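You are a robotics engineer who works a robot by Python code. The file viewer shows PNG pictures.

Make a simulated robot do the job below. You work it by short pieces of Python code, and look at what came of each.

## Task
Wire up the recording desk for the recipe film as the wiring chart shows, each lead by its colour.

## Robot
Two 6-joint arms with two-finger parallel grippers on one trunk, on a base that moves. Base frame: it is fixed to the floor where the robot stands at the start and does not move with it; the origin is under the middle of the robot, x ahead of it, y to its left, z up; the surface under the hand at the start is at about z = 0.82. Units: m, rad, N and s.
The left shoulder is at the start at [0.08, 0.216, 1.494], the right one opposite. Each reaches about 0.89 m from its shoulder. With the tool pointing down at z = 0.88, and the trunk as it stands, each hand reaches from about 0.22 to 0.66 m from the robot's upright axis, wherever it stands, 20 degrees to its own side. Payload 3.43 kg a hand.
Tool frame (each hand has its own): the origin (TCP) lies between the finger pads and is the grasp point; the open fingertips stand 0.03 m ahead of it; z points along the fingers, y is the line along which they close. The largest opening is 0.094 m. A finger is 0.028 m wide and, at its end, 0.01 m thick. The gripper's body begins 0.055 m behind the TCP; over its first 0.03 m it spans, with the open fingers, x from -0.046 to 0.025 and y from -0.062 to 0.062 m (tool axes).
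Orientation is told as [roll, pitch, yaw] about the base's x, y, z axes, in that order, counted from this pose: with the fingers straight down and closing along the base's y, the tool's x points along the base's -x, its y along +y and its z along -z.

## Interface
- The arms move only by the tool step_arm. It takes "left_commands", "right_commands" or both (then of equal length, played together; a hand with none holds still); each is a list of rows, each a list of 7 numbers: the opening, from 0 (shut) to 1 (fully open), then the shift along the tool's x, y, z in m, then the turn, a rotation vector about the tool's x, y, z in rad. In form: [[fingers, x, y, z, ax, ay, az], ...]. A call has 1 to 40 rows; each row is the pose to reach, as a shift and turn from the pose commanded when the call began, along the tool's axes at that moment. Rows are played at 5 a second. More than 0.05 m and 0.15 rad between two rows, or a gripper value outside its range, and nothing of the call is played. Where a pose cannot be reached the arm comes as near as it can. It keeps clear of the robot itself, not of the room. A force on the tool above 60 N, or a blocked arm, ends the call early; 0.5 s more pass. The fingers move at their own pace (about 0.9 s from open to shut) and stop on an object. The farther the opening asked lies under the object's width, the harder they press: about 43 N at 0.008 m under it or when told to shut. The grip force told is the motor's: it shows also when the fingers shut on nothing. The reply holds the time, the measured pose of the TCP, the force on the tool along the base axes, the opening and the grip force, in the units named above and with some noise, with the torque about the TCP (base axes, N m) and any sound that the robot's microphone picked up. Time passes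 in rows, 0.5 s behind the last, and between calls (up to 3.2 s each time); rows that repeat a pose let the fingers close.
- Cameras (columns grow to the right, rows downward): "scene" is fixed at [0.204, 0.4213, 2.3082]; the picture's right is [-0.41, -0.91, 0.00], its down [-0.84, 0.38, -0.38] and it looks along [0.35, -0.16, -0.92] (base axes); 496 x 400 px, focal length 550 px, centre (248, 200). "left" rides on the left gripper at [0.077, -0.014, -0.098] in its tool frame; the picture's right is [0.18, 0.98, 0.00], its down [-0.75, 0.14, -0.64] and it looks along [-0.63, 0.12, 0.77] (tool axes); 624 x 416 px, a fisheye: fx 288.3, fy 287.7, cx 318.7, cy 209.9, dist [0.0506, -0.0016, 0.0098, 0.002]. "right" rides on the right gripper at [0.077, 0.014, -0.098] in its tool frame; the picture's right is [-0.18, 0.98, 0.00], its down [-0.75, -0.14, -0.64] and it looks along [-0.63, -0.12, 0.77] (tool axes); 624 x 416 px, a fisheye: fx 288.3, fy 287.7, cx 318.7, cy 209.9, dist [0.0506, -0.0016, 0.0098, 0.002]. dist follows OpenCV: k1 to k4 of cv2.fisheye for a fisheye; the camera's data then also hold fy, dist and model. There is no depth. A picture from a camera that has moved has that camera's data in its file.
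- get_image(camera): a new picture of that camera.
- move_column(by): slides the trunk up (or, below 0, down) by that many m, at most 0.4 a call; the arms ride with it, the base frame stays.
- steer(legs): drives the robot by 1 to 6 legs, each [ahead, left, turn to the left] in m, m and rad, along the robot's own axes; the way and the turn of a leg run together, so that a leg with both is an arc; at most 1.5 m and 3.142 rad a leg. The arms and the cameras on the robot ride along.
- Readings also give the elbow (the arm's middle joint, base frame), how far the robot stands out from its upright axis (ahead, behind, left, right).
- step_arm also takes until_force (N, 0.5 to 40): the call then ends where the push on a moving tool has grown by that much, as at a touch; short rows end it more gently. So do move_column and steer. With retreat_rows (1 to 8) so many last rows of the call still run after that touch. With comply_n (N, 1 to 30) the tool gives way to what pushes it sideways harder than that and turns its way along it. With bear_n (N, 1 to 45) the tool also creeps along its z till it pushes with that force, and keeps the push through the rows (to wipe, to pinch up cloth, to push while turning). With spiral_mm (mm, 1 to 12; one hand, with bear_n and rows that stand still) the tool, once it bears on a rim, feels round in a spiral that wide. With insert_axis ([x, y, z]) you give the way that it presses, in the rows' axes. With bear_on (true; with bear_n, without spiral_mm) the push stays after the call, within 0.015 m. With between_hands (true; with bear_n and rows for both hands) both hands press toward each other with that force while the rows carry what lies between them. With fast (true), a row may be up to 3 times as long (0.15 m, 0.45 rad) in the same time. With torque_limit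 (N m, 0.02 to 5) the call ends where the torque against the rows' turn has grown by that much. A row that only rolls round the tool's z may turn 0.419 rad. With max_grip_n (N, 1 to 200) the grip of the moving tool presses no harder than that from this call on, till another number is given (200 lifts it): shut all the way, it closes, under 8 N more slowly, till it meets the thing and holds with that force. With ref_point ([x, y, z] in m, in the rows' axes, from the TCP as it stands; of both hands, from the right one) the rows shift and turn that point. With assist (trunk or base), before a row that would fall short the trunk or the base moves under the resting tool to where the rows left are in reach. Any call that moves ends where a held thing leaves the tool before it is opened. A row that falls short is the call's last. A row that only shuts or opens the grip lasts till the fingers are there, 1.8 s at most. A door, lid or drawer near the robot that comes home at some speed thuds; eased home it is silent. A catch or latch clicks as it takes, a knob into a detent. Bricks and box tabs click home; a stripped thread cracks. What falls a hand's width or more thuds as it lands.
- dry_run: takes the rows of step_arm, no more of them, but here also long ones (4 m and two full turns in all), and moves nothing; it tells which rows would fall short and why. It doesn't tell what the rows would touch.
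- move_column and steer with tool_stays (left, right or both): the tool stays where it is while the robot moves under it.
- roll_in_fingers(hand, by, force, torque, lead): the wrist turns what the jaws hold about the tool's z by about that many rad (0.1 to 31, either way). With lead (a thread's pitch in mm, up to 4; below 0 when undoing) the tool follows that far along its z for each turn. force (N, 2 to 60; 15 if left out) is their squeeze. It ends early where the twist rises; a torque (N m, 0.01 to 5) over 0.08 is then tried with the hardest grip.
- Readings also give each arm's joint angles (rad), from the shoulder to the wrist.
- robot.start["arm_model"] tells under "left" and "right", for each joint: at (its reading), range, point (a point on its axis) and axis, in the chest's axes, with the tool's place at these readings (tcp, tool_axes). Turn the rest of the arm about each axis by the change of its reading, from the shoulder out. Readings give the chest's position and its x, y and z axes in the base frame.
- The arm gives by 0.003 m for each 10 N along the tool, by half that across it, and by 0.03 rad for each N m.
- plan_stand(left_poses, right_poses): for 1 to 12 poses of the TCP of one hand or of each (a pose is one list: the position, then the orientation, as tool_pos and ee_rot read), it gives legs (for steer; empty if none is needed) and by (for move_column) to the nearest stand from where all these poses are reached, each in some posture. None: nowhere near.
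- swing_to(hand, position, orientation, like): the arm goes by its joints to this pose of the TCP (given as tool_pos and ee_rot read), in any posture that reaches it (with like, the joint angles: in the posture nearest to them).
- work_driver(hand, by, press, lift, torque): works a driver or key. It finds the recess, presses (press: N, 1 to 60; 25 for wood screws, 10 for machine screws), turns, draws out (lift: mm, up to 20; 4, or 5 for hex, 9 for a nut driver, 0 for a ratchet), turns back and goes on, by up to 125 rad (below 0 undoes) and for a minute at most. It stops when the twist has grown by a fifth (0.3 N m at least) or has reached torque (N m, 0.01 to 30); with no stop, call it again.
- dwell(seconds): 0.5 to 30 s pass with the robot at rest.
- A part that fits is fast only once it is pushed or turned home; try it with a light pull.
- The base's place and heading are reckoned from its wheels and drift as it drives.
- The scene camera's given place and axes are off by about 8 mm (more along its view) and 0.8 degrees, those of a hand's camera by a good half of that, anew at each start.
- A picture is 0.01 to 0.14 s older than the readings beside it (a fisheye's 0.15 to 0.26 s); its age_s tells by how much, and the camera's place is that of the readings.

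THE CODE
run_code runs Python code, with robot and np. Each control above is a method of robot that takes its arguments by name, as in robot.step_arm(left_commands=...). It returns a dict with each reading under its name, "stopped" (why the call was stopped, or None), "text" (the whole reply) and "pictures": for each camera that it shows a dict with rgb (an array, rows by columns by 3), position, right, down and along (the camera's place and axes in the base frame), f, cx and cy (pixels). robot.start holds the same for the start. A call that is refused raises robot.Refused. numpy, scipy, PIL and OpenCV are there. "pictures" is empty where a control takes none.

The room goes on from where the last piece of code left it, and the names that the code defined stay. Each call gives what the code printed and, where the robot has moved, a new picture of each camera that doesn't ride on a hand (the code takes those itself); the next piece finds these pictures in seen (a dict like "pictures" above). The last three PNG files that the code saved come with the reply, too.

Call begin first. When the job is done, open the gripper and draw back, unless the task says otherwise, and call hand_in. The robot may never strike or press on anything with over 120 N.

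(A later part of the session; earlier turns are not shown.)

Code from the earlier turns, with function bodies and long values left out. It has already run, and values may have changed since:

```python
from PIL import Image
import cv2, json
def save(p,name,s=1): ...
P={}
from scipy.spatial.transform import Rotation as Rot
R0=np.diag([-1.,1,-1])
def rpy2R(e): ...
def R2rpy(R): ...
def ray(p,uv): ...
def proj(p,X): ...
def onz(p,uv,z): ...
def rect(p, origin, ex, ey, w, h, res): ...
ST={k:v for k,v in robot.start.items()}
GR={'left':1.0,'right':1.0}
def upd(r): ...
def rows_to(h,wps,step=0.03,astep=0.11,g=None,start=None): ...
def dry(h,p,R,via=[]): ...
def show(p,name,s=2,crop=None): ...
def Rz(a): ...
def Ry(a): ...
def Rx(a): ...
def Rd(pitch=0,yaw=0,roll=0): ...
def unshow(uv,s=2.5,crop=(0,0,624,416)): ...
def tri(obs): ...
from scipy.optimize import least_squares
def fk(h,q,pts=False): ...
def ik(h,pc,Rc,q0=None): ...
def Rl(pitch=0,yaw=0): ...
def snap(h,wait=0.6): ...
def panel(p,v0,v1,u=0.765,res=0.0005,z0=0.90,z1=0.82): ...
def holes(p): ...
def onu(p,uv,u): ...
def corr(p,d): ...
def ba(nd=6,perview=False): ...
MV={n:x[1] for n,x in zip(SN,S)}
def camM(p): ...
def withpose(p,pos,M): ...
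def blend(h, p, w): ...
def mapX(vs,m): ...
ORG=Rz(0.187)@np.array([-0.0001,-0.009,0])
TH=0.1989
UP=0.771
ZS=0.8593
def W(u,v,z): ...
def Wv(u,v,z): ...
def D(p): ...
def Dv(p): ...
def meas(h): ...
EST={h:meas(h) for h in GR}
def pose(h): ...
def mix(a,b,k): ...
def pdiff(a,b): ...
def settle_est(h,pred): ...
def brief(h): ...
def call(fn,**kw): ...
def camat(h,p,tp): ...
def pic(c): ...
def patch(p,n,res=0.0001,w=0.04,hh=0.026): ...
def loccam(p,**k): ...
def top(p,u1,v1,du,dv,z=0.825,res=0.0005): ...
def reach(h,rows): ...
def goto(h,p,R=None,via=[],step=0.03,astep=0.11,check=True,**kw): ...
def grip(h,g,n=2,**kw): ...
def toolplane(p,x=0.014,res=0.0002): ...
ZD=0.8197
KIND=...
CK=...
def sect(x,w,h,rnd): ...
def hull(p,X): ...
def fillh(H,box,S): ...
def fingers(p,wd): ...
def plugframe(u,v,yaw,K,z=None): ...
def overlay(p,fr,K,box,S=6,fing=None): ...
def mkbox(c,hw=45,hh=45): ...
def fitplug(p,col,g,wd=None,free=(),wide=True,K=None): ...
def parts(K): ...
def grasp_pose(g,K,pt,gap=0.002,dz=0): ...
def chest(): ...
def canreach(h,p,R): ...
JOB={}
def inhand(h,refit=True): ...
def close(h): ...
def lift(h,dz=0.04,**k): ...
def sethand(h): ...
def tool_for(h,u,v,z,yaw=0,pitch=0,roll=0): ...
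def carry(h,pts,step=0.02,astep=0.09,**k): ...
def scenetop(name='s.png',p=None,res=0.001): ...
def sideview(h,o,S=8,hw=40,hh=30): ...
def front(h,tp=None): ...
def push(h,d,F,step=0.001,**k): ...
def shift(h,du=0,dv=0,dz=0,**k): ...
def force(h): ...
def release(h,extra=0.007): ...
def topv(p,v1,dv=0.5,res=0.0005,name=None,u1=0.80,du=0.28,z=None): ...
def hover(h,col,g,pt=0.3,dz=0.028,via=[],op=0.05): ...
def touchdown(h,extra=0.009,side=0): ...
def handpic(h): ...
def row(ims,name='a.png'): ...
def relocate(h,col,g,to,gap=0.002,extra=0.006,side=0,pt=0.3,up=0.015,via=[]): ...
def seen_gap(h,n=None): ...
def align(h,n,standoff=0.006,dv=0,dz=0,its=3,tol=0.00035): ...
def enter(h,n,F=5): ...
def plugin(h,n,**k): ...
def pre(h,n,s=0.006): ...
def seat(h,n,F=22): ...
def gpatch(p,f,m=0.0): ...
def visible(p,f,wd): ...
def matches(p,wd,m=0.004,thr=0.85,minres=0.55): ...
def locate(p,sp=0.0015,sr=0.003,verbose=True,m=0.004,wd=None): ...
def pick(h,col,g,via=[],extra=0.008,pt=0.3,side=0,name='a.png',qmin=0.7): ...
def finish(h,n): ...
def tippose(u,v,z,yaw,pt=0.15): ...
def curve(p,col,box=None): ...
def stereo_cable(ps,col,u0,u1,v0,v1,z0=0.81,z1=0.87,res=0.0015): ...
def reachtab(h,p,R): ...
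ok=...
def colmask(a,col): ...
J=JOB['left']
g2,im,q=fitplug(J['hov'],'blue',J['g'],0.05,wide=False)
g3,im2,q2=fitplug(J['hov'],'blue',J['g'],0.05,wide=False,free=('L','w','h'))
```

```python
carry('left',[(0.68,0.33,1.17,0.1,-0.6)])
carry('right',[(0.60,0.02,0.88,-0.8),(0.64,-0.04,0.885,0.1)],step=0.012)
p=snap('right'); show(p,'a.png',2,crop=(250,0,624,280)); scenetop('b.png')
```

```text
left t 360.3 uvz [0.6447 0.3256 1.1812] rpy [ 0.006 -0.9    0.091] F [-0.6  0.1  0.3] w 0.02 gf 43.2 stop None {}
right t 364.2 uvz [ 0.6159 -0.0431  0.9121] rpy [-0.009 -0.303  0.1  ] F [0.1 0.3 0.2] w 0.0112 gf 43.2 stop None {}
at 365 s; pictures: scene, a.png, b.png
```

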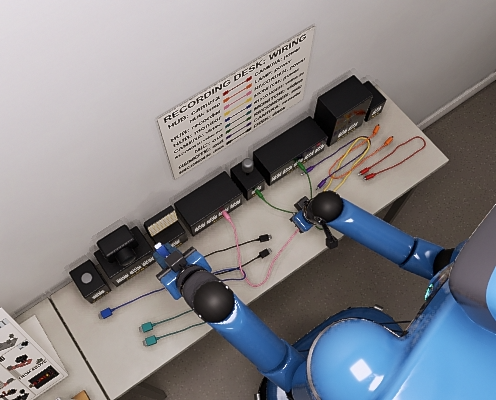

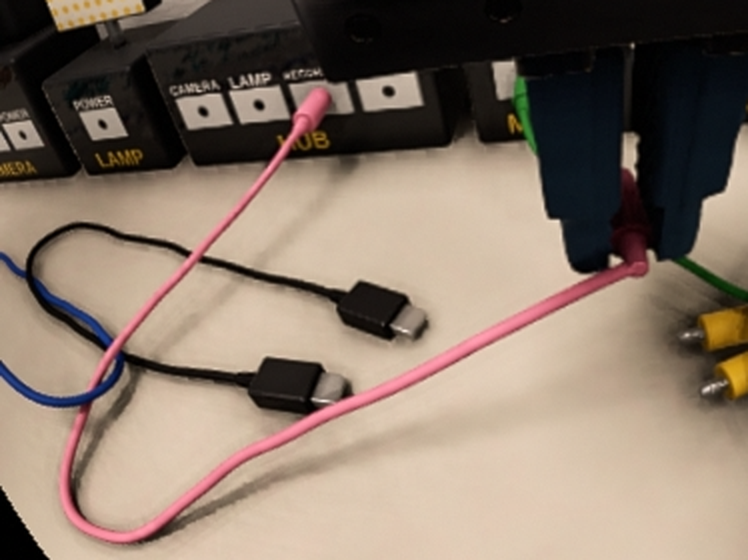

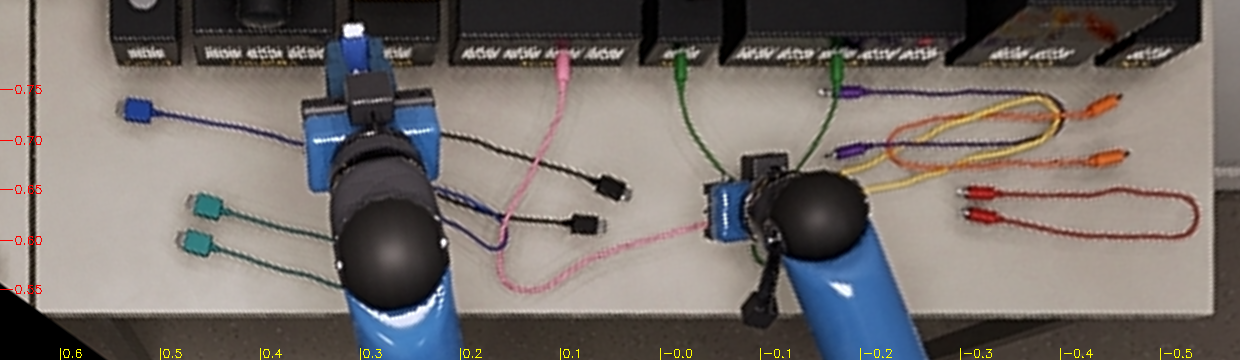

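```python
def enter(h,n,F=6):
    K=JOB[h]['K']; d=UP-front(h)[0]-0.002
    push(h,d,F); JOB[h]['snap']=ST.get('heard'); g,tp,k=seen_gap(h,n)
    for i in range(4):
        if g<K['pin']-0.0022 or Dv(ST[h+'_ft_force'])[0]<-8: break
        shift(h,0.0025,hold=1); JOB[h]['snap']=JOB[h]['snap'] or ST.get('heard'); g,tp,k=seen_gap(h,n)
    return g<K['pin']-0.0022
def plugin(h,n,**k):
    align(h,n,**k); return finish(h,n)
carry('right',[(0.70,-0.07,0.878,0.0),(0.742,MV['rec_power'],ZS+0.002,0),pre('right','rec_power')],step=0.012,verbose=False)
ok=plugin('right','rec_power')
if ok: goto('right',W(0.62,-0.34,0.98),Rd(-0.45),via=[(W(0.66,-0.12,0.96),Rd(-0.35))],g=1.0,verbose=False)
scenetop('b.png');
```

```text
align 7 holes, err [-0.6 -0.3  1.8 -1.2 -2.8  4.6]
  align 7 holes, err [-0.2 -0.   0.3 -1.4 -2.  -4.2]
  push: gap 4.4 mm F [ 0.2 -0.2  0. ] M [ 0.01 -0.    0.01] stopped []
  seen: gap 4.8 side -0.1 up -0.2 (7 holes) F [ 0.7 -0.2 -2.8]
  push: gap -1.6 mm F [-6.5 -2.2  1.5] M [-0.04  0.11 -0.05] stopped ['heard: snap']
  seen: gap -0.8 side -0.1 up -0.1 (7 holes) F [-7.  -0.8  1.1]
  heard snap F now -1.1
  released F [0.7, -0.6, -0.6] None None
DONE rec_power pink
at 387 s; pictures: scene, b.png
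```

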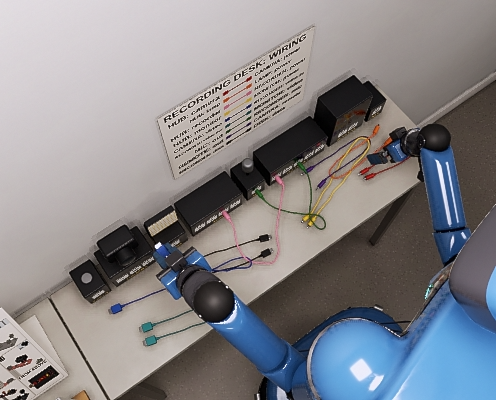

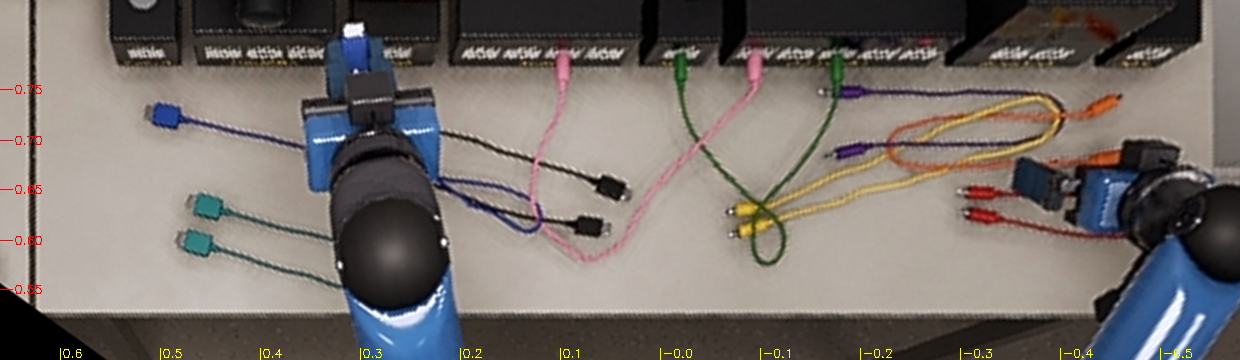

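```python
carry('left',[(0.66,0.16,1.10,0,-0.45),(0.66,0.0,0.98,0,-0.15),(0.70,-0.105,0.90,0,0)],verbose=False)
carry('left',[(0.745,MV['rec_vin'],0.872,0),pre('left','rec_vin')],step=0.012)
align('left','rec_vin')
a=handpic('left'); row([a]); scenetop('b.png');
```

```text
left t 394.4 uvz [ 0.7312 -0.1181  0.886 ] rpy [ 0.001 -0.3   -0.002] F [ 0.1 -0.2 -0.5] w 0.02 gf 42.7 stop None {}
  align 7 holes, err [-1.7 -0.  -0.   1.  -0.1 -1.3]
at 395 s; pictures: scene, a.png, b.png
```

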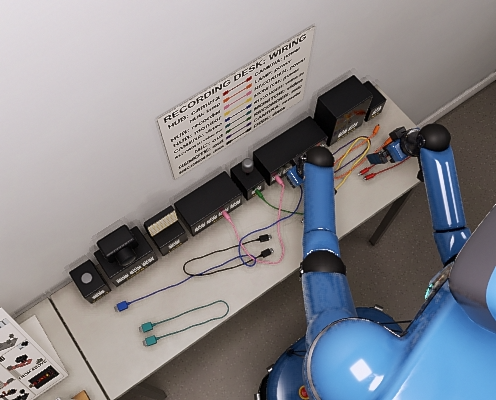

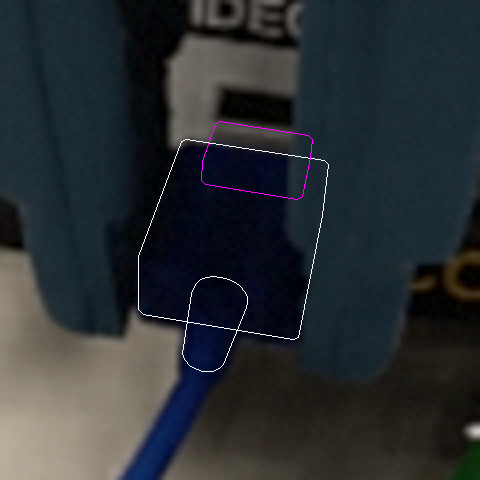

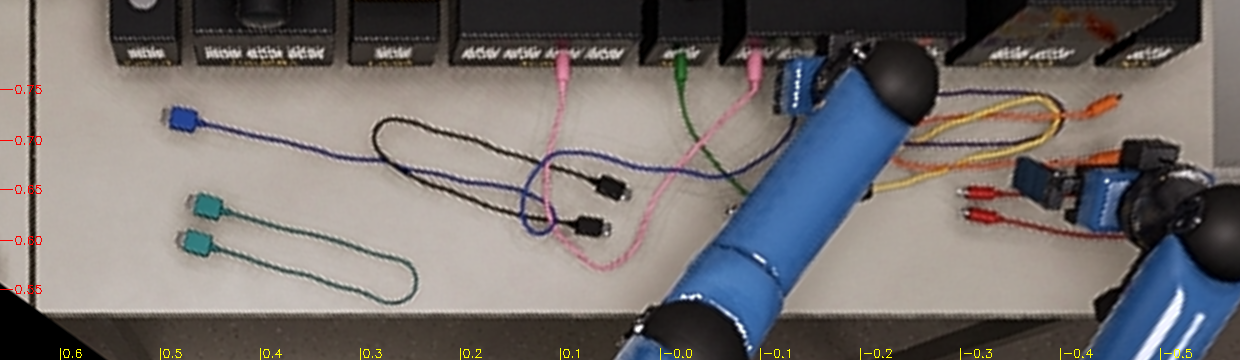

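```python
ok=finish('left','rec_vin')
if ok:
    goto('left',W(0.60,0.25,0.98),Rd(-0.35),via=[(W(0.66,-0.08,0.96),Rd(-0.35))],g=1.0,verbose=False); p=snap('left'); topv(loccam(p,verbose=False),0.56,0.6,name='b.png',du=0.27,res=0.0006)
```

```text
push: gap 5.5 mm F [-1.4 -0.4 -1.2] M [-0.01  0.    0.  ] stopped []
  seen: gap 5.8 side 0.1 up -0.4 (7 holes) F [-0.3  0.1 -1. ]
  push: gap -2.0 mm F [-5.8 -0.3  2.9] M [ 0.    0.06 -0.01] stopped ['heard: snap']
  seen: gap -0.6 side -0.0 up -0.4 (7 holes) F [-7.   1.4  1.4]
  heard snap F now -2.8
  released F [-0.3, -0.2, -0.8] None None
DONE rec_vin blue
at 414 s; pictures: scene, b.png
```

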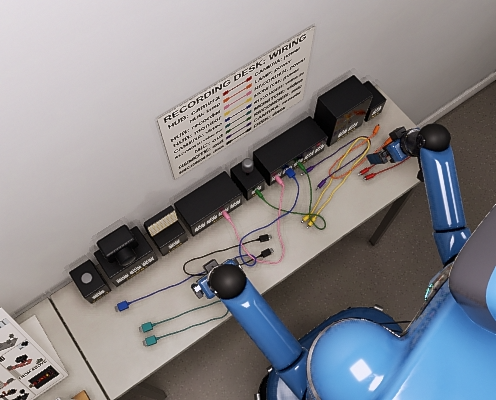

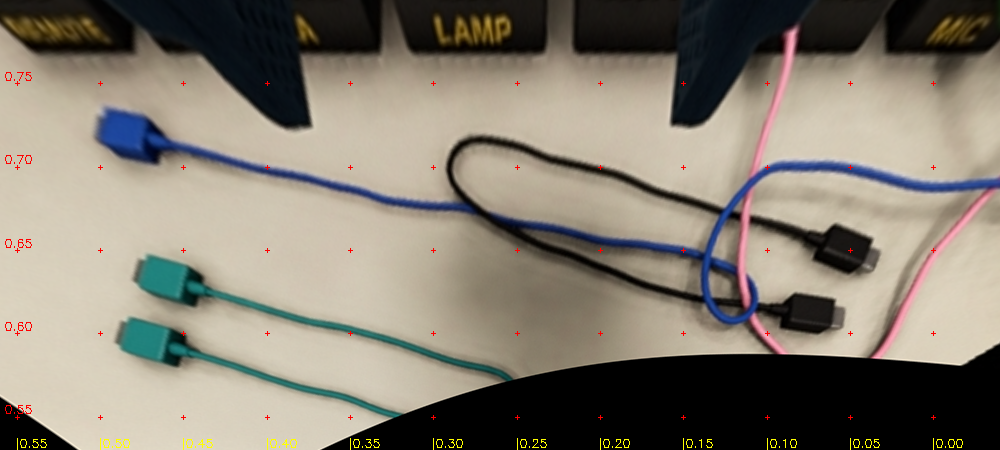

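```python
ok=pick('left','blue',(0.719,0.492,1.42),via=[(W(0.67,0.42,0.92),Rd(-0.3,1.2))],extra=0.007,pt=0.33)
if ok:
    carry('left',[(0.70,0.47,0.868,0.7),(0.725,0.41,0.863,0.05),(0.745,MV['cam_video'],ZS,0),pre('left','cam_video')],verbose=False)
    ok=plugin('left','cam_video')
if ok: goto('left',W(0.62,0.42,0.98),Rd(-0.4),g=1.0,verbose=False)
scenetop('b.png');
```

```text
fit blue [0.7197 0.4937 1.3487] quality 0.94 {}
  touchdown dz -0.0 mm F [1.0, 0.2, -0.1] touched
  closed: w 0.0196 gf 42.8 F [0.8, 0.2, 0.8] None
picked 0.0196
  align 4 holes, err [-0.4 -0.1  0.6 -3.8 -0.   0.5]
  align 4 holes, err [-0.1 -0.1  0.  -3.9 -0.2  0.9]
  push: gap 4.2 mm F [-2.   1.3  0.8] M [0.05 0.02 0.01] stopped []
  seen: gap 4.7 side 0.5 up -0.5 (4 holes) F [-1.8  0.3 -0.4]
  push: gap -3.2 mm F [-7.3  1.2  1.6] M [ 0.02  0.17 -0.03] stopped ['heard: snap']
  seen: gap -1.6 side 0.0 up -0.6 (4 holes) F [-5.4  1.   0.8]
  heard snap F now -0.6
  released F [0.2, 0.1, 0.4] None None
DONE cam_video blue
at 448 s; pictures: scene, a.png, b.png
```

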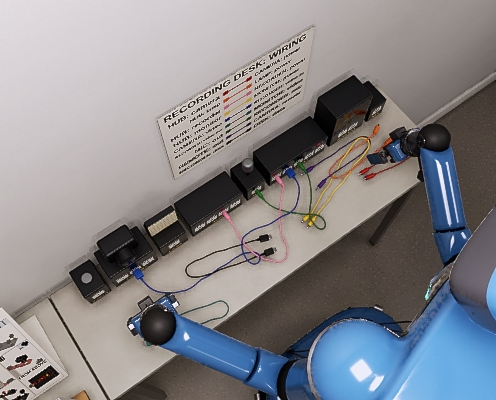

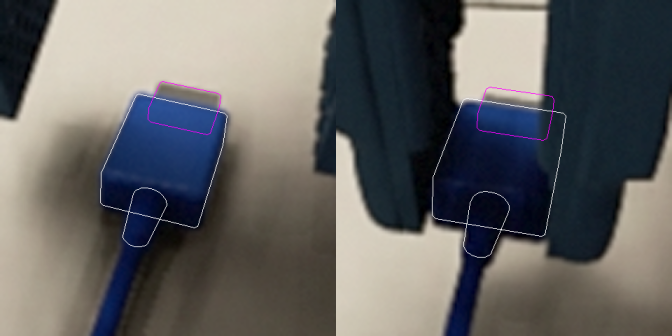

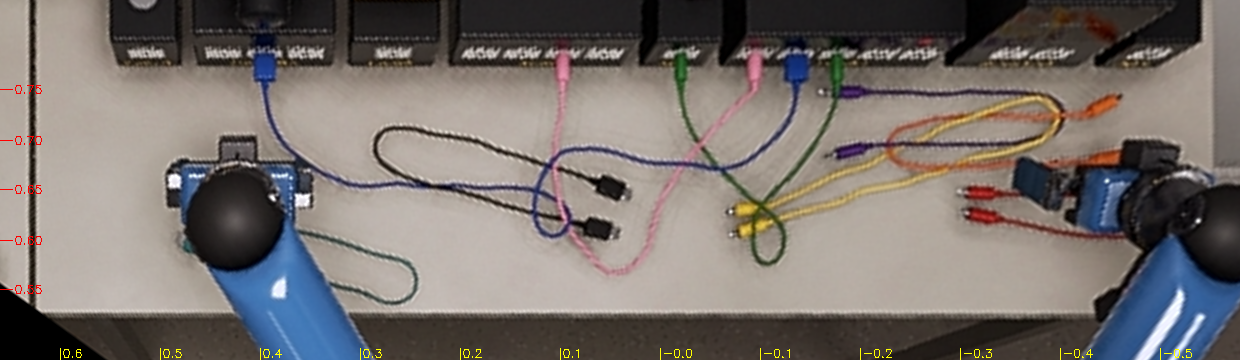

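```python
goto('right',W(0.55,-0.50,0.95),Rd(-0.45,-1.3),verbose=False); pr=snap('right')
goto('left',W(0.55,0.46,0.95),Rd(-0.45,1.3),verbose=False); pl=snap('left')
show(pr,'a.png',1.5,crop=(0,0,624,270)); show(pl,'b.png',1.5,crop=(0,0,624,270)); P['fr']=pr; P['fl']=pl
```

```text
at 455 s; pictures: scene, a.png, b.png
```

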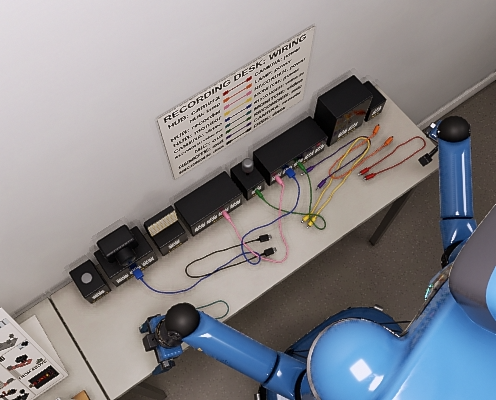

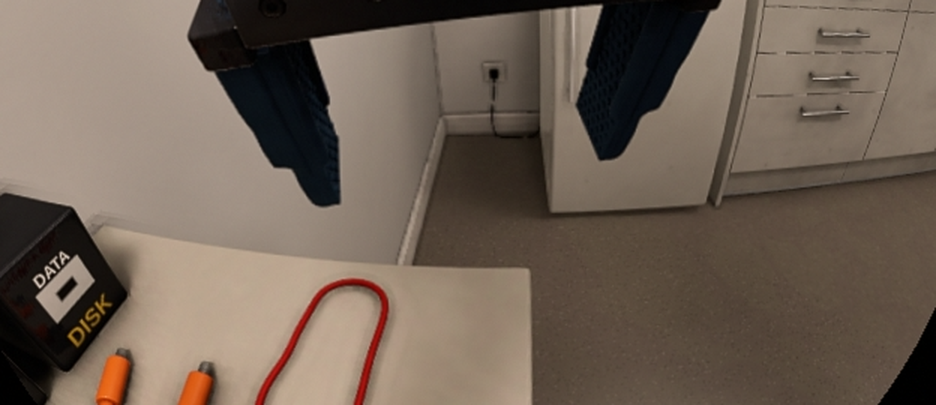

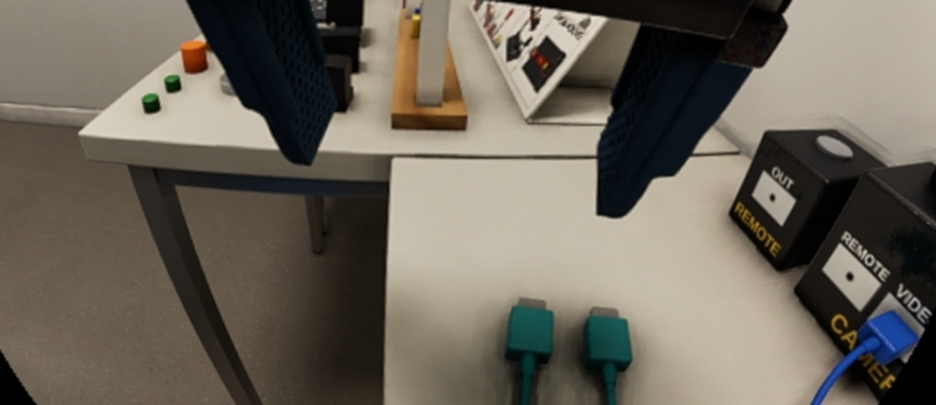

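```python
c=(0,0,624,270)
for n,uv in dict(corner=(80,133),deskcorner=(392,158),woodFL=(392,127),woodFR=(466,128),post=(429,105),easel=(528,122),green=(151,108)).items(): print(n,D(onz(P['fl'],unshow(uv,1.5,c),ZD)))
for n,uv in dict(fridgeL=(552,212),fridgeR=(708,205),cab=(936,172)).items(): print(n,D(onz(P['fr'],unshow(uv,1.5,c),0.0)))
print(D(onz(P['fr'],unshow((529,269),1.5,c),ZD)))
print(ST['stands out'],D([*ST['robot x, y, heading'][:2],0]))
show(P['fl'],'b.png',1.5)
```

```text
corner [[0.2478 0.6346 0.8197]]
deskcorner [[0.5286 0.6256 0.8197]]
woodFL [[0.5273 0.6728 0.8197]]
woodFR [[0.591  0.6746 0.8197]]
post [[0.5608 0.7168 0.8197]]
easel [[0.6503 0.688  0.8197]]
green [[0.2947 0.6877 0.8197]]
fridgeL [[ 0.4099 -1.536   0.    ]]
fridgeR [[-0.1624 -1.5284  0.    ]]
cab [[-1.3911 -1.5605  0.    ]]
[[ 0.5276 -0.5467  0.8197]]
[0.454, 0.371, 0.496, 0.542] [0.1608 0.0051 0.    ]
at 455 s; pictures: b.png
```

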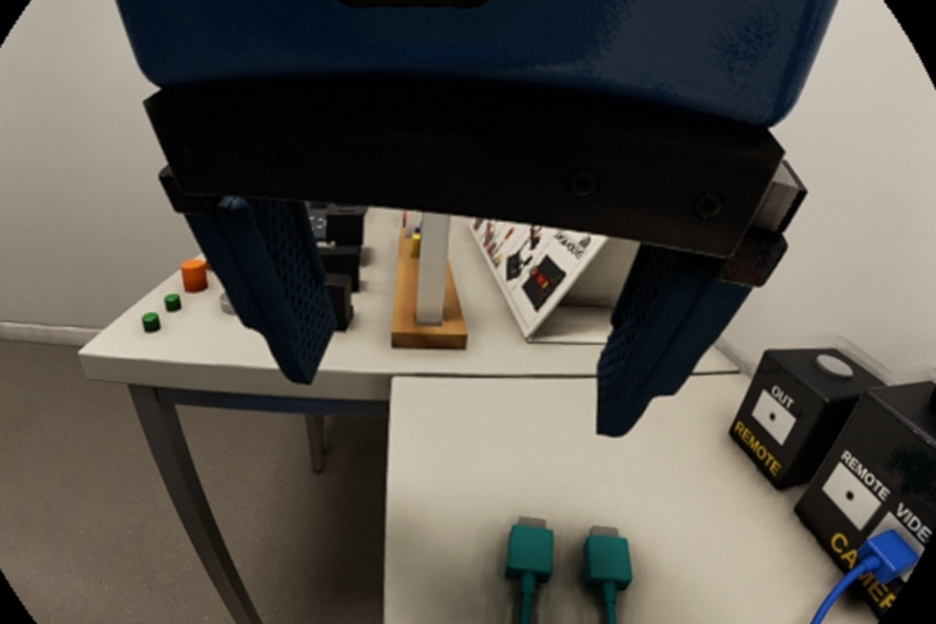

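```python
def basev(): return D([*ST['robot x, y, heading'][:2],0])
def reloc(hs=('left','right'),m=0.014):
    global ORG,TH
    ps=[snap(h,0.6) for h in hs]
    for p in ps: p['wd']=ST[p['h']+'_width']
    for it in range(2):
        ob=[]
        for p in ps:
            for X,uv in matches(p,p['wd'],m if it==0 else 0.004,0.8 if it==0 else 0.86,minres=0.45): ob.append((p,D(X),uv))
        if len(ob)<3: print('reloc: too few labels',len(ob)); return False
        c=np.mean([o[1] for o in ob],0); C=W(*c)
        def f(x):
            r=[]
            for p,X,uv in ob:
                k=[i for i,q in enumerate(ps) if q is p][0]
                r.append((proj(p,C+[x[0],x[1],0]+Rz(TH+x[2])@(X-c)+x[3+3*k:6+3*k])[0]-uv)/0.3)
            return np.r_[np.concatenate(r),x[3:]/0.0005,x[2]/0.02]
        s=least_squares(f,np.zeros(3+3*len(ps)),x_scale=0.001,loss='soft_l1',f_scale=2); x=s.x
        TH=TH+x[2]; ORG=C+[x[0],x[1],0]-Rz(TH)@c; ORG[2]=0
        print('  reloc',len(ob),'labels; shift mm',(1000*Dv([x[0],x[1],0])[:2]).round(1),'yaw',round(x[2],4),'res',(0.3*s.fun[:2*len(ob)].std()).round(2))
    return True
def drive(v,u=0.165):
    b=basev(); hd=ST['robot x, y, heading'][2]; d=Rz(-hd)@Wv(u-b[0],v-b[1],0)
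    r=call(robot.steer,legs=[[float(d[0]),float(d[1]),0.0]])
    for h in EST: EST[h]=meas(h)
    print('base',basev(),'heading off',round(ST['robot x, y, heading'][2]-TH,4),ST['stopped'],ST.get('heard'))
goto('left',W(0.62,0.22,0.97),Rd(-0.4),verbose=False); goto('right',W(0.62,-0.10,0.97),Rd(-0.4),via=[(W(0.58,-0.35,0.98),Rd(-0.45,-0.3))],verbose=False)
drive(-0.32); reloc()
p=snap('right'); topv(p,-0.12,0.44,name='b.png',du=0.27,res=0.0005);
```

```text
base [ 0.1682 -0.3123  0.    ] heading off -0.0059 None None
  reloc 15 labels; shift mm [-1.3  1.4] yaw 0.0006 res 0.32
  reloc 15 labels; shift mm [ 0. -0.] yaw 0.0 res 0.31
at 466 s; pictures: scene, b.png
```

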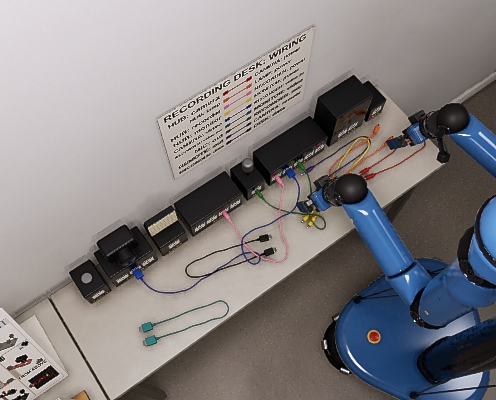

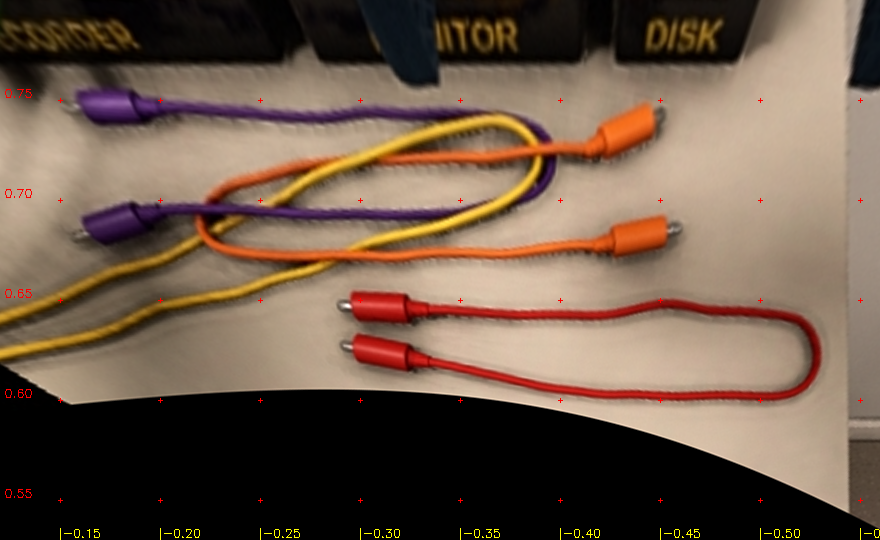

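```python
def grasp_pose(g,K,pt,gap=0.0028,dz=0):
    o,Rp=plugframe(*g,K)
    return o+Rp@np.array([-gap-0.014*np.cos(pt)-0.03*np.sin(pt),0,-K['h']/2+0.03*np.cos(pt)+0.014*np.sin(pt)+dz]),Rp@Ry(-pt)@R0
goto('left',W(0.62,-0.03,0.98),Rd(-0.4),verbose=False)
ok=pick('right','red',(0.647,-0.298,1.55),via=[(W(0.63,-0.38,0.92),Rd(-0.35,1.1))],extra=0.004,side=-0.001)
```

```text
fit red [ 0.6462 -0.2998  1.5345] quality 0.99 {}
  touchdown dz -0.2 mm F [-0.2, -0.1, 0.1] touched
  closed: w 0.0109 gf 43.2 F [0.1, 0.2, -0.3] None
picked 0.0109
at 479 s; pictures: scene, a.png
```

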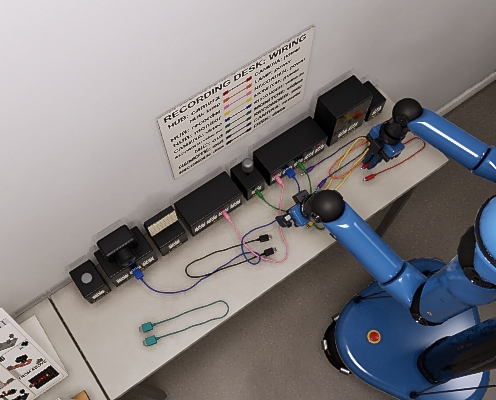

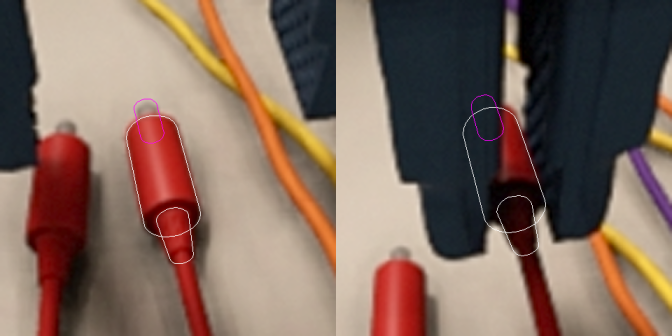

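```python
carry('right',[(0.66,-0.36,0.96,1.1,-0.2),(0.68,-0.47,1.03,0.5,-0.4),(0.69,-0.56,1.04,0.1,-0.4)],verbose=False)
goto('left',W(0.62,-0.30,0.97),Rd(-0.35),g=1.0,verbose=False); p=snap('left'); topv(p,-0.12,0.44,name='b.png',du=0.27,res=0.0006);
```

```text
at 487 s; pictures: scene, b.png
```

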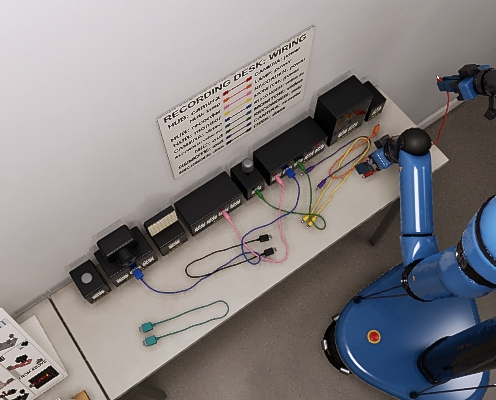

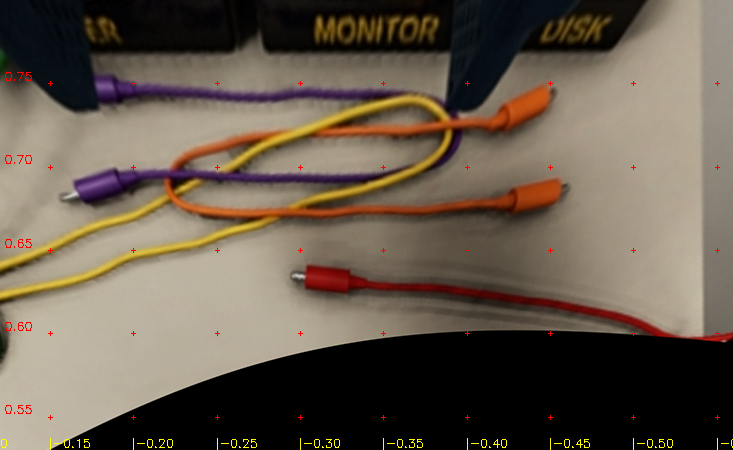

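```python
carry('right',[(0.70,-0.56,0.97,0.1,-0.25)],verbose=False)
p=snap('left'); g,im,q=fitplug(p,'red',(0.634,-0.304,1.49),0.094)
ok=pick('left','red',g,via=[(W(0.62,-0.31,0.91),Rd(-0.3,1.0))])
row([im],'b.png')
```

```text
fit red [ 0.7303 -0.327   1.7967] quality nan {}
Traceback (most recent call last):
  File "code60", line 4, in <module>
    ok=pick('left','red',g,via=[(W(0.62,-0.31,0.91),Rd(-0.3,1.0))])
  File "code37", line 3, in pick
    im1=hover(h,col,g,pt=pt,via=via); ims=[im1]; ok=False
  File "code31", line 4, in hover
    goto(h,*grasp_pose(g,K,pt,dz=dz),via=via,g=op/0.094,verbose=False)
    ~~~~^^^^^^^^^^^^^^^^^^^^^^^^^^^^^^^^^^^^^^^^^^^^^^^^^^^^^^^^^^^^^^
  File "code19", line 11, in goto
    if not ok: raise RuntimeError(t)
               ^^^^^^^^^^^^^^^^^^^^^
RuntimeError: left hand would fall short: row 18 (row 18: the arm is stretched; short by 0.007 m and 0.035 rad; the last pose is in reach with the trunk moved by -0.15 m; with assist the robot looks for a place from which the rows are in reach)
at 490 s; pictures: scene
```

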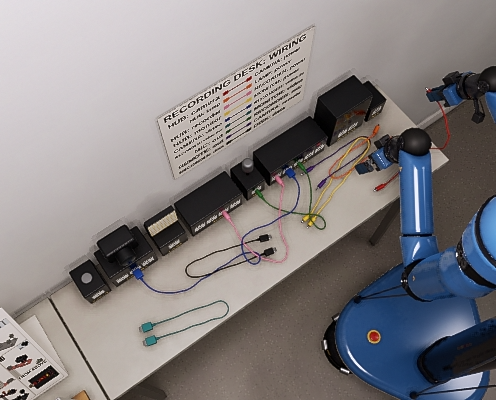

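```python
def hover(h,col,g,pt=0.3,dz=0.028,via=[],op=0.05):
    K=KIND[CK[col]]
    goto(h,*grasp_pose(g,K,pt,dz=dz),via=via,g=op/0.094,verbose=False)
    p=snap(h); g2,im,q=fitplug(p,col,g,op); d=np.hypot(g2[0]-g[0],g2[1]-g[1])
    if not(q>0.6) or d>0.02 or abs(g2[2]-g[2])>0.5: q=0; g2=g
    elif d>0.004 or abs(g2[2]-g[2])>0.08:
        goto(h,*grasp_pose(g2,K,pt,dz=dz),verbose=False); p=snap(h); g3,im,q=fitplug(p,col,g2,op,wide=False)
        if q>0.6 and np.hypot(g2[0]-g3[0],g2[1]-g3[1])<0.005: g2=g3
        else: q=0
    JOB[h]=dict(col=col,g=g2,pt=pt,K=K,q=q,hov=p); sethand(h)
    EST[h]=p['tcp']
    return im
goto('left',W(0.58,-0.28,0.95),Rd(-0.3),verbose=False); p=snap('left'); topv(p,-0.16,0.44,name='b.png',u1=0.72,du=0.21,res=0.0006);
```

```text
at 491 s; pictures: scene, b.png
```

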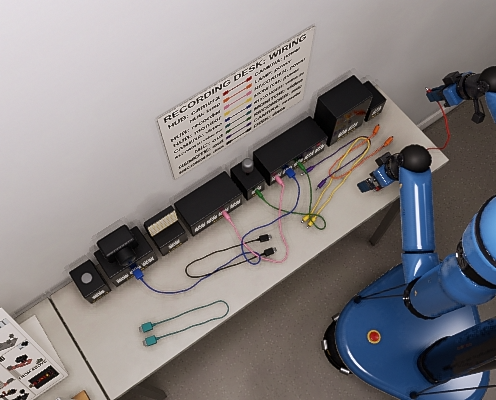

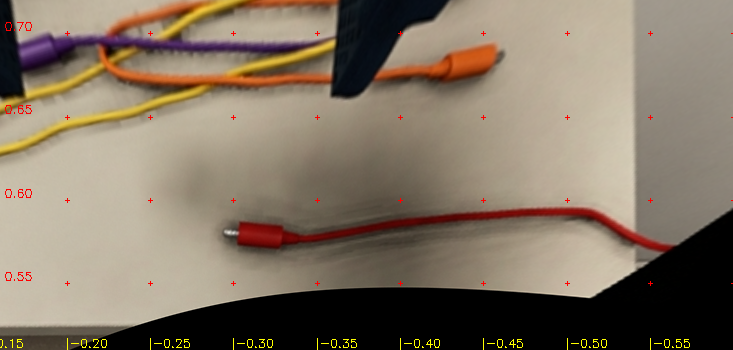

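```python
ok=pick('left','red',(0.58,-0.304,1.53),via=[(W(0.58,-0.31,0.90),Rd(-0.3,1.0))])
```

```text
fit red [ 0.5803 -0.3022  1.4908] quality 0.99 {}
  touchdown dz 0.2 mm F [0.0, 0.7, 0.4] touched
  closed: w 0.011 gf 42.9 F [0.9, -0.6, 1.7] None
picked 0.011
at 502 s; pictures: scene, a.png
```

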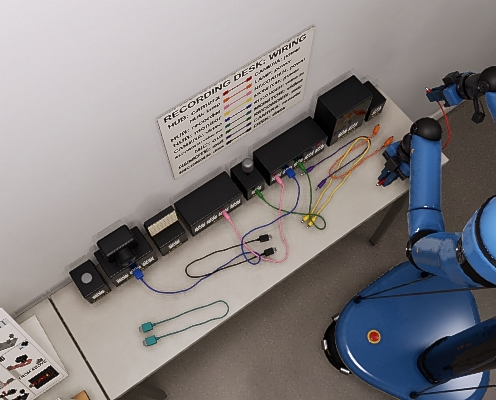

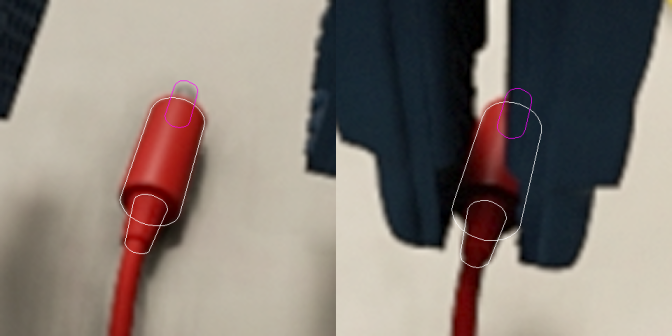

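```python
def interp(h,wps,n):
    """n rows through the waypoints, equal share each"""
    p0,Rs=pose(h); rows=[]; pp,Rp=p0,Rs; k=n//len(wps)
    for p,R in wps:
        rv=Rot.from_matrix(Rp.T@R).as_rotvec()
        for i in range(1,k+1):
            rows.append([float(x) for x in [GR[h],*(Rs.T@(pp+(p-pp)*i/k-p0)),*Rot.from_matrix(Rs.T@Rp@Rot.from_rotvec(rv*i/k).as_matrix()).as_rotvec()]])
        pp,Rp=p,R
    return rows
def goto2(L,Rr,n=20,**kw):
    a=interp('left',L,n); b=interp('right',Rr,n)
    t=robot.dry_run(left_commands=a,right_commands=b)['text']
    if 'every row is in reach' not in t or 'short' in t: raise RuntimeError(t)
    call(robot.step_arm,left_commands=a,right_commands=b,**kw)
    settle_est('left',L[-1]); settle_est('right',Rr[-1])
    if ST['stopped']: brief('left'); brief('right')
def carry2(L,Rr,n=20,**kw): goto2([tool_for('left',*x) for x in L],[tool_for('right',*x) for x in Rr],n,**kw)
b=basev()[1]
carry2([(0.63,-0.27,0.97,0.7,-0.25),(0.68,b+0.12,1.13,0,-0.5)],[(0.70,-0.53,1.05,0,-0.35),(0.68,b-0.13,1.13,0,-0.5)],n=24)
drive(0.17); 
for h in GR: brief(h)
scenetop('b.png');
```

```text
base [0.1653 0.1553 0.    ] heading off -0.0085 None None
left t 511.4 uvz [0.6416 0.2801 1.1441] rpy [ 0.001 -0.805  0.004] F [-0.5  0.  -0.1] w 0.011 gf 42.8 stop None {}
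right t 511.4 uvz [0.6428 0.0321 1.1409] rpy [ 0.003 -0.8    0.003] F [-0.2  0.2  0. ] w 0.0109 gf 42.8 stop None {}
at 511 s; pictures: scene, b.png
```

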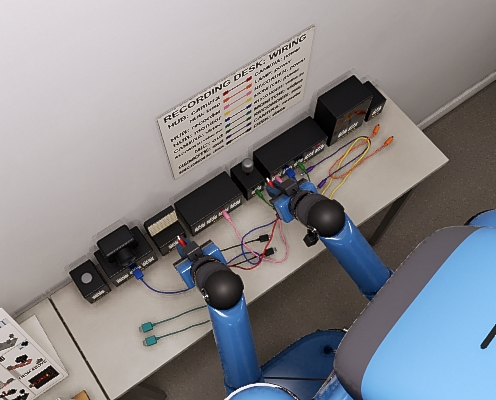

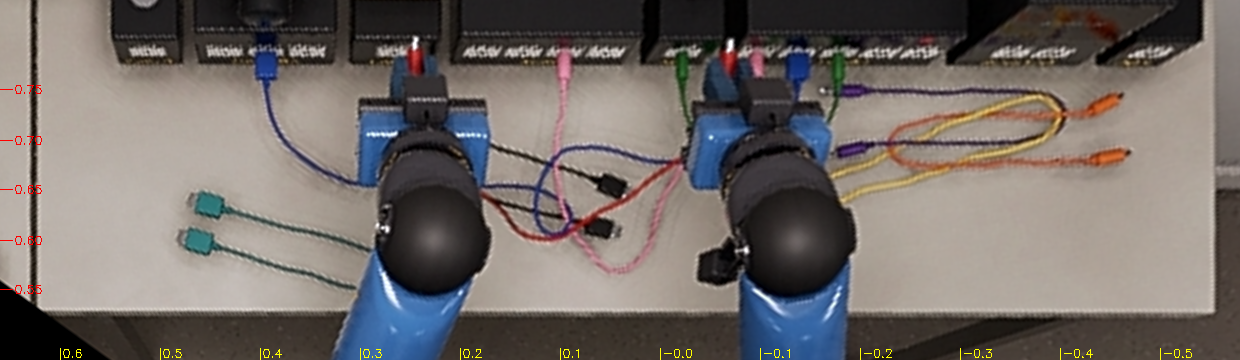

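```python
carry2([(0.70,0.38,1.08,0,-0.4),(0.71,0.39,0.92,0,0)],[(0.70,0.17,1.08,0,-0.4),(0.71,0.18,0.92,0,0)],n=20)
ok=reloc()
if ok:
    carry('right',[(0.745,MV['hub_cam'],0.868,0),pre('right','hub_cam')],step=0.012,verbose=False)
    ok=plugin('right','hub_cam')
if ok:
    goto('right',W(0.62,0.0,0.98),Rd(-0.4),via=[(W(0.66,0.17,0.97),Rd(-0.35))],g=1.0,verbose=False)
    carry('left',[(0.745,MV['cam_power'],0.872,0),pre('left','cam_power')],step=0.012,verbose=False)
    ok=plugin('left','cam_power')
if ok: goto('left',W(0.62,0.44,0.98),Rd(-0.4),g=1.0,verbose=False)
scenetop('b.png');
```

```text
reloc 17 labels; shift mm [-3.3  2.9] yaw 0.0101 res 0.18
  reloc 17 labels; shift mm [-0. -0.] yaw 0.0001 res 0.19
  align 5 holes, err [-0.8 -0.7 -0.6 -3.   1.2 -1.4]
  align 5 holes, err [ 0.1  0.3 -0.1 -3.   0.9 -1.1]
  push: gap 5.8 mm F [-1.2 -0.5  1. ] M [0.   0.02 0.  ] stopped []
  seen: gap 7.3 side 0.1 up -0.0 (7 holes) F [0.1 0.3 0.3]
  push: gap -0.3 mm F [-3.4 -1.2 -0.1] M [-0.05  0.16 -0.05] stopped ['heard: snap']
  seen: gap 1.2 side 0.0 up -0.2 (8 holes) F [-5.  -2.5 -1.5]
  heard snap F now -0.9
  released F [0.1, -0.2, 0.7] None None
DONE hub_cam red
  align 6 holes, err [-0.   0.3 -2.   1.6 -2.5 -3. ]
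  align 6 holes, err [ 0.2  0.3  0.5  1.7 -1.8 -2.9]
  align 6 holes, err [ 0.5  0.3  0.  -3.   0.4  3.1]
  push: gap 6.5 mm F [-0.1  0.4 -0.9] M [0.05 0.06 0.04] stopped []
  seen: gap 6.7 side 0.1 up -0.1 (5 holes) F [ 0.3  1.9 -1.9]
  push: gap -1.8 mm F [-5.2  2.2  4.3] M [0.08 0.07 0.03] stopped ['heard: snap']
  seen: gap 0.6 side 0.1 up -0.4 (5 holes) F [-6.3  2.2  5.1]
  heard snap F now 0.9
  released F [0.7, 0.2, 0.2] None None
DONE cam_power red
at 559 s; pictures: scene, b.png
```

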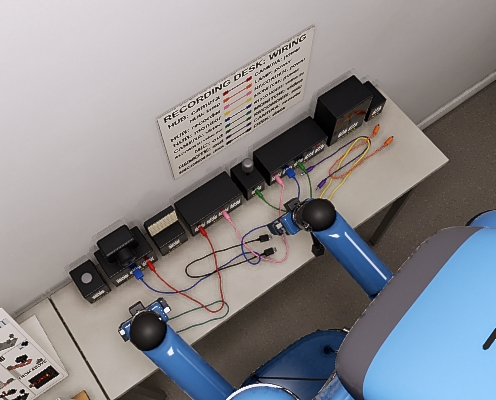

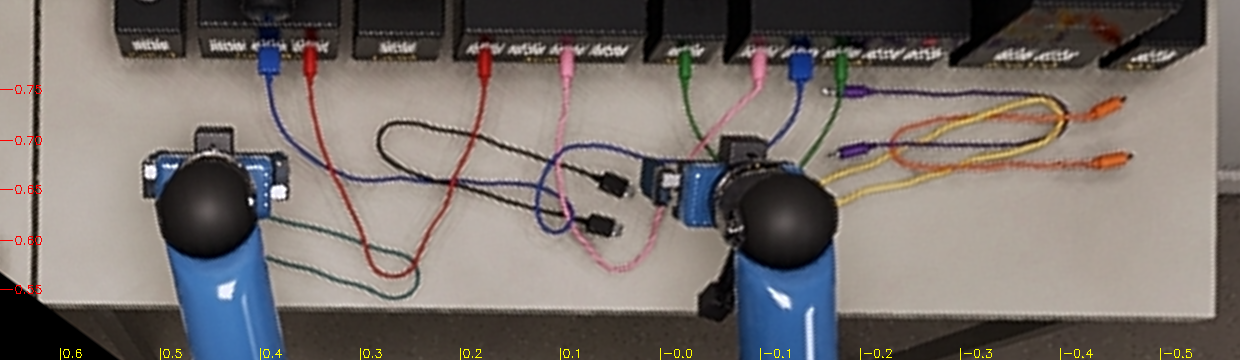

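```python
b=basev()[1]
goto2([(W(0.62,b+0.22,0.98),Rd(-0.4))],[(W(0.62,b-0.10,0.98),Rd(-0.4))],n=8)
drive(-0.34); reloc()
goto('left',W(0.62,-0.02,0.98),Rd(-0.45,-0.5),verbose=False)
ok=pick('right','orange',(0.685,-0.452,-1.42),via=[(W(0.66,-0.42,0.92),Rd(-0.35,-1.1))])
```

```text
base [ 0.1719 -0.3265  0.    ] heading off -0.0047 None None
  reloc 17 labels; shift mm [4.  2.1] yaw 0.0072 res 0.16
  reloc 17 labels; shift mm [0. 0.] yaw 0.0001 res 0.16
  fit orange [ 0.6832 -0.4506 -1.3593] quality 0.99 {}
  touchdown dz 0.4 mm F [0.0, 0.1, 0.4] touched
  closed: w 0.011 gf 43.7 F [-0.6, -0.7, 1.7] None
picked 0.011
at 579 s; pictures: scene, a.png
```

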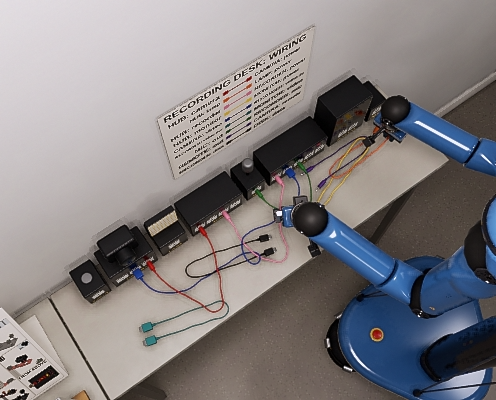

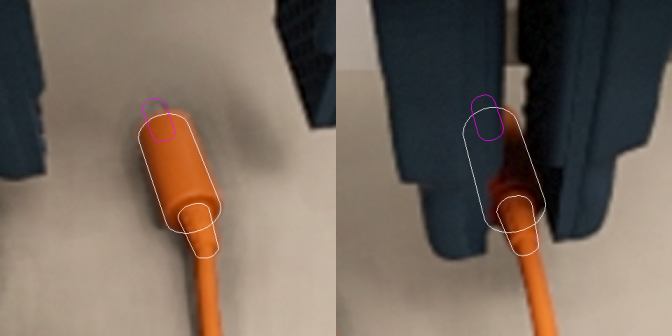

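```python
goto('left',W(0.60,-0.06,0.96),Rd(-0.6,-1.1),verbose=False)
carry('right',[(0.66,-0.42,0.96,-1.0,-0.15),(0.67,-0.37,1.08,-0.3,-0.45),(0.69,-0.36,1.20,0,-0.7)],until_force=3,step=0.02)
p=snap('left'); show(p,'a.png',1.7,crop=(110,0,530,270))
```

```text
right t 593.8 uvz [ 0.6539 -0.3594  1.2048] rpy [ 0.005 -1.    -0.008] F [ 0.1 -0.1 -0.7] w 0.0111 gf 42.9 stop None {}
at 595 s; pictures: scene, a.png
```

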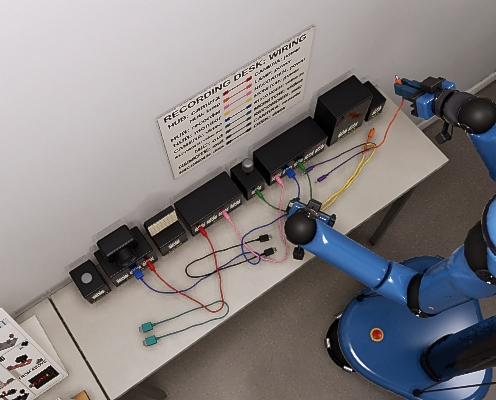

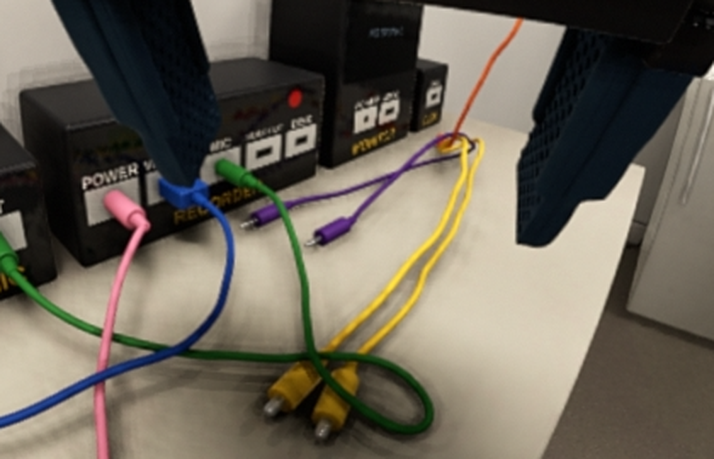

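```python
goto('left',W(0.60,-0.20,0.95),Rd(-0.6,-1.1),verbose=False)
p0=snap('left')
carry('right',[(0.70,-0.37,1.31,0,-0.9)],until_force=3,step=0.02)
p=snap('left',1.0); show(p0,'a.png',2.2,crop=(210,40,440,240)); show(p,'b.png',2.2,crop=(210,40,440,240))
```

```text
right t 601.1 uvz [ 0.6639 -0.3691  1.3066] rpy [ 0.003 -1.199 -0.006] F [ 0.8  0.2 -0.2] w 0.0111 gf 42.5 stop None {}
at 603 s; pictures: scene, a.png, b.png
```

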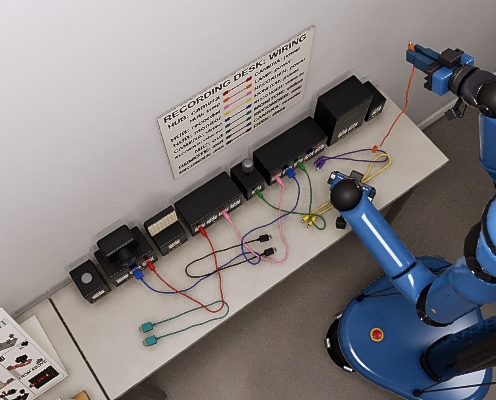

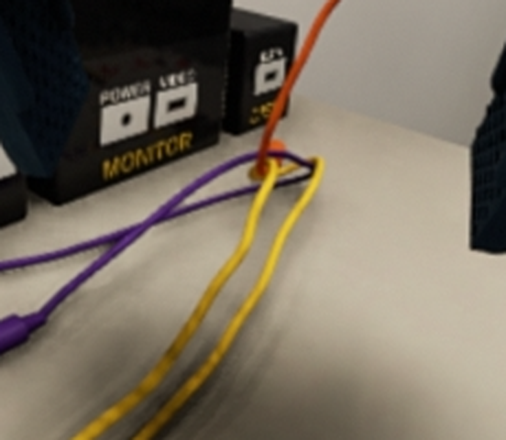

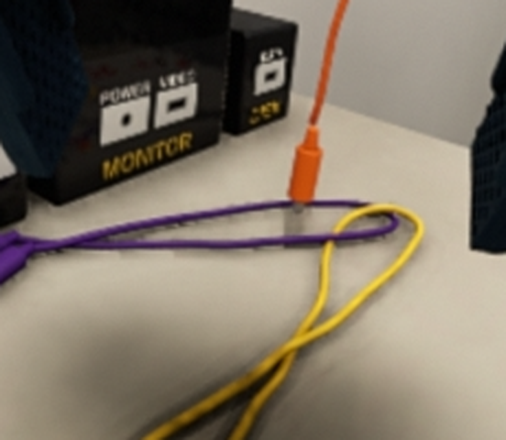

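```python
def blob(p,col,near,r=40):
    m=colmask(np.asarray(p['rgb']),col); m=cv2.erode((m>0.5).astype(np.uint8),np.ones((5,5),np.uint8))
    ys,xs=np.nonzero(m); k=np.hypot(xs-near[0],ys-near[1])<r
    return np.array([xs[k].mean(),ys[k].mean()])
uv1=unshow((305,175),2.2,(210,40,440,240))[0]
goto('left',W(0.66,-0.16,0.99),Rd(-0.5,-1.5),verbose=False); p2=snap('left')
m=cv2.erode((colmask(np.asarray(p2['rgb']),'orange')>0.5).astype(np.uint8),np.ones((5,5),np.uint8)); ys,xs=np.nonzero(m); print(len(xs),xs.mean(),ys.mean(),xs.std(),ys.std())
X,res=tri([(p,uv1),(p2,np.array([np.median(xs),np.median(ys)]))]); print(D(X),res,front('right'))
show(p2,'a.png',1.5,crop=(110,0,530,270))
```

```text
79 290.26582278481015 165.36708860759492 1.4116052515899393 5.031991867710604
[ 0.6572 -0.3298  0.8727] [array([-2.56,  5.54]), array([ 1.26, -5.11])] [ 0.7001 -0.3698  1.3099]
at 608 s; pictures: scene, a.png
```

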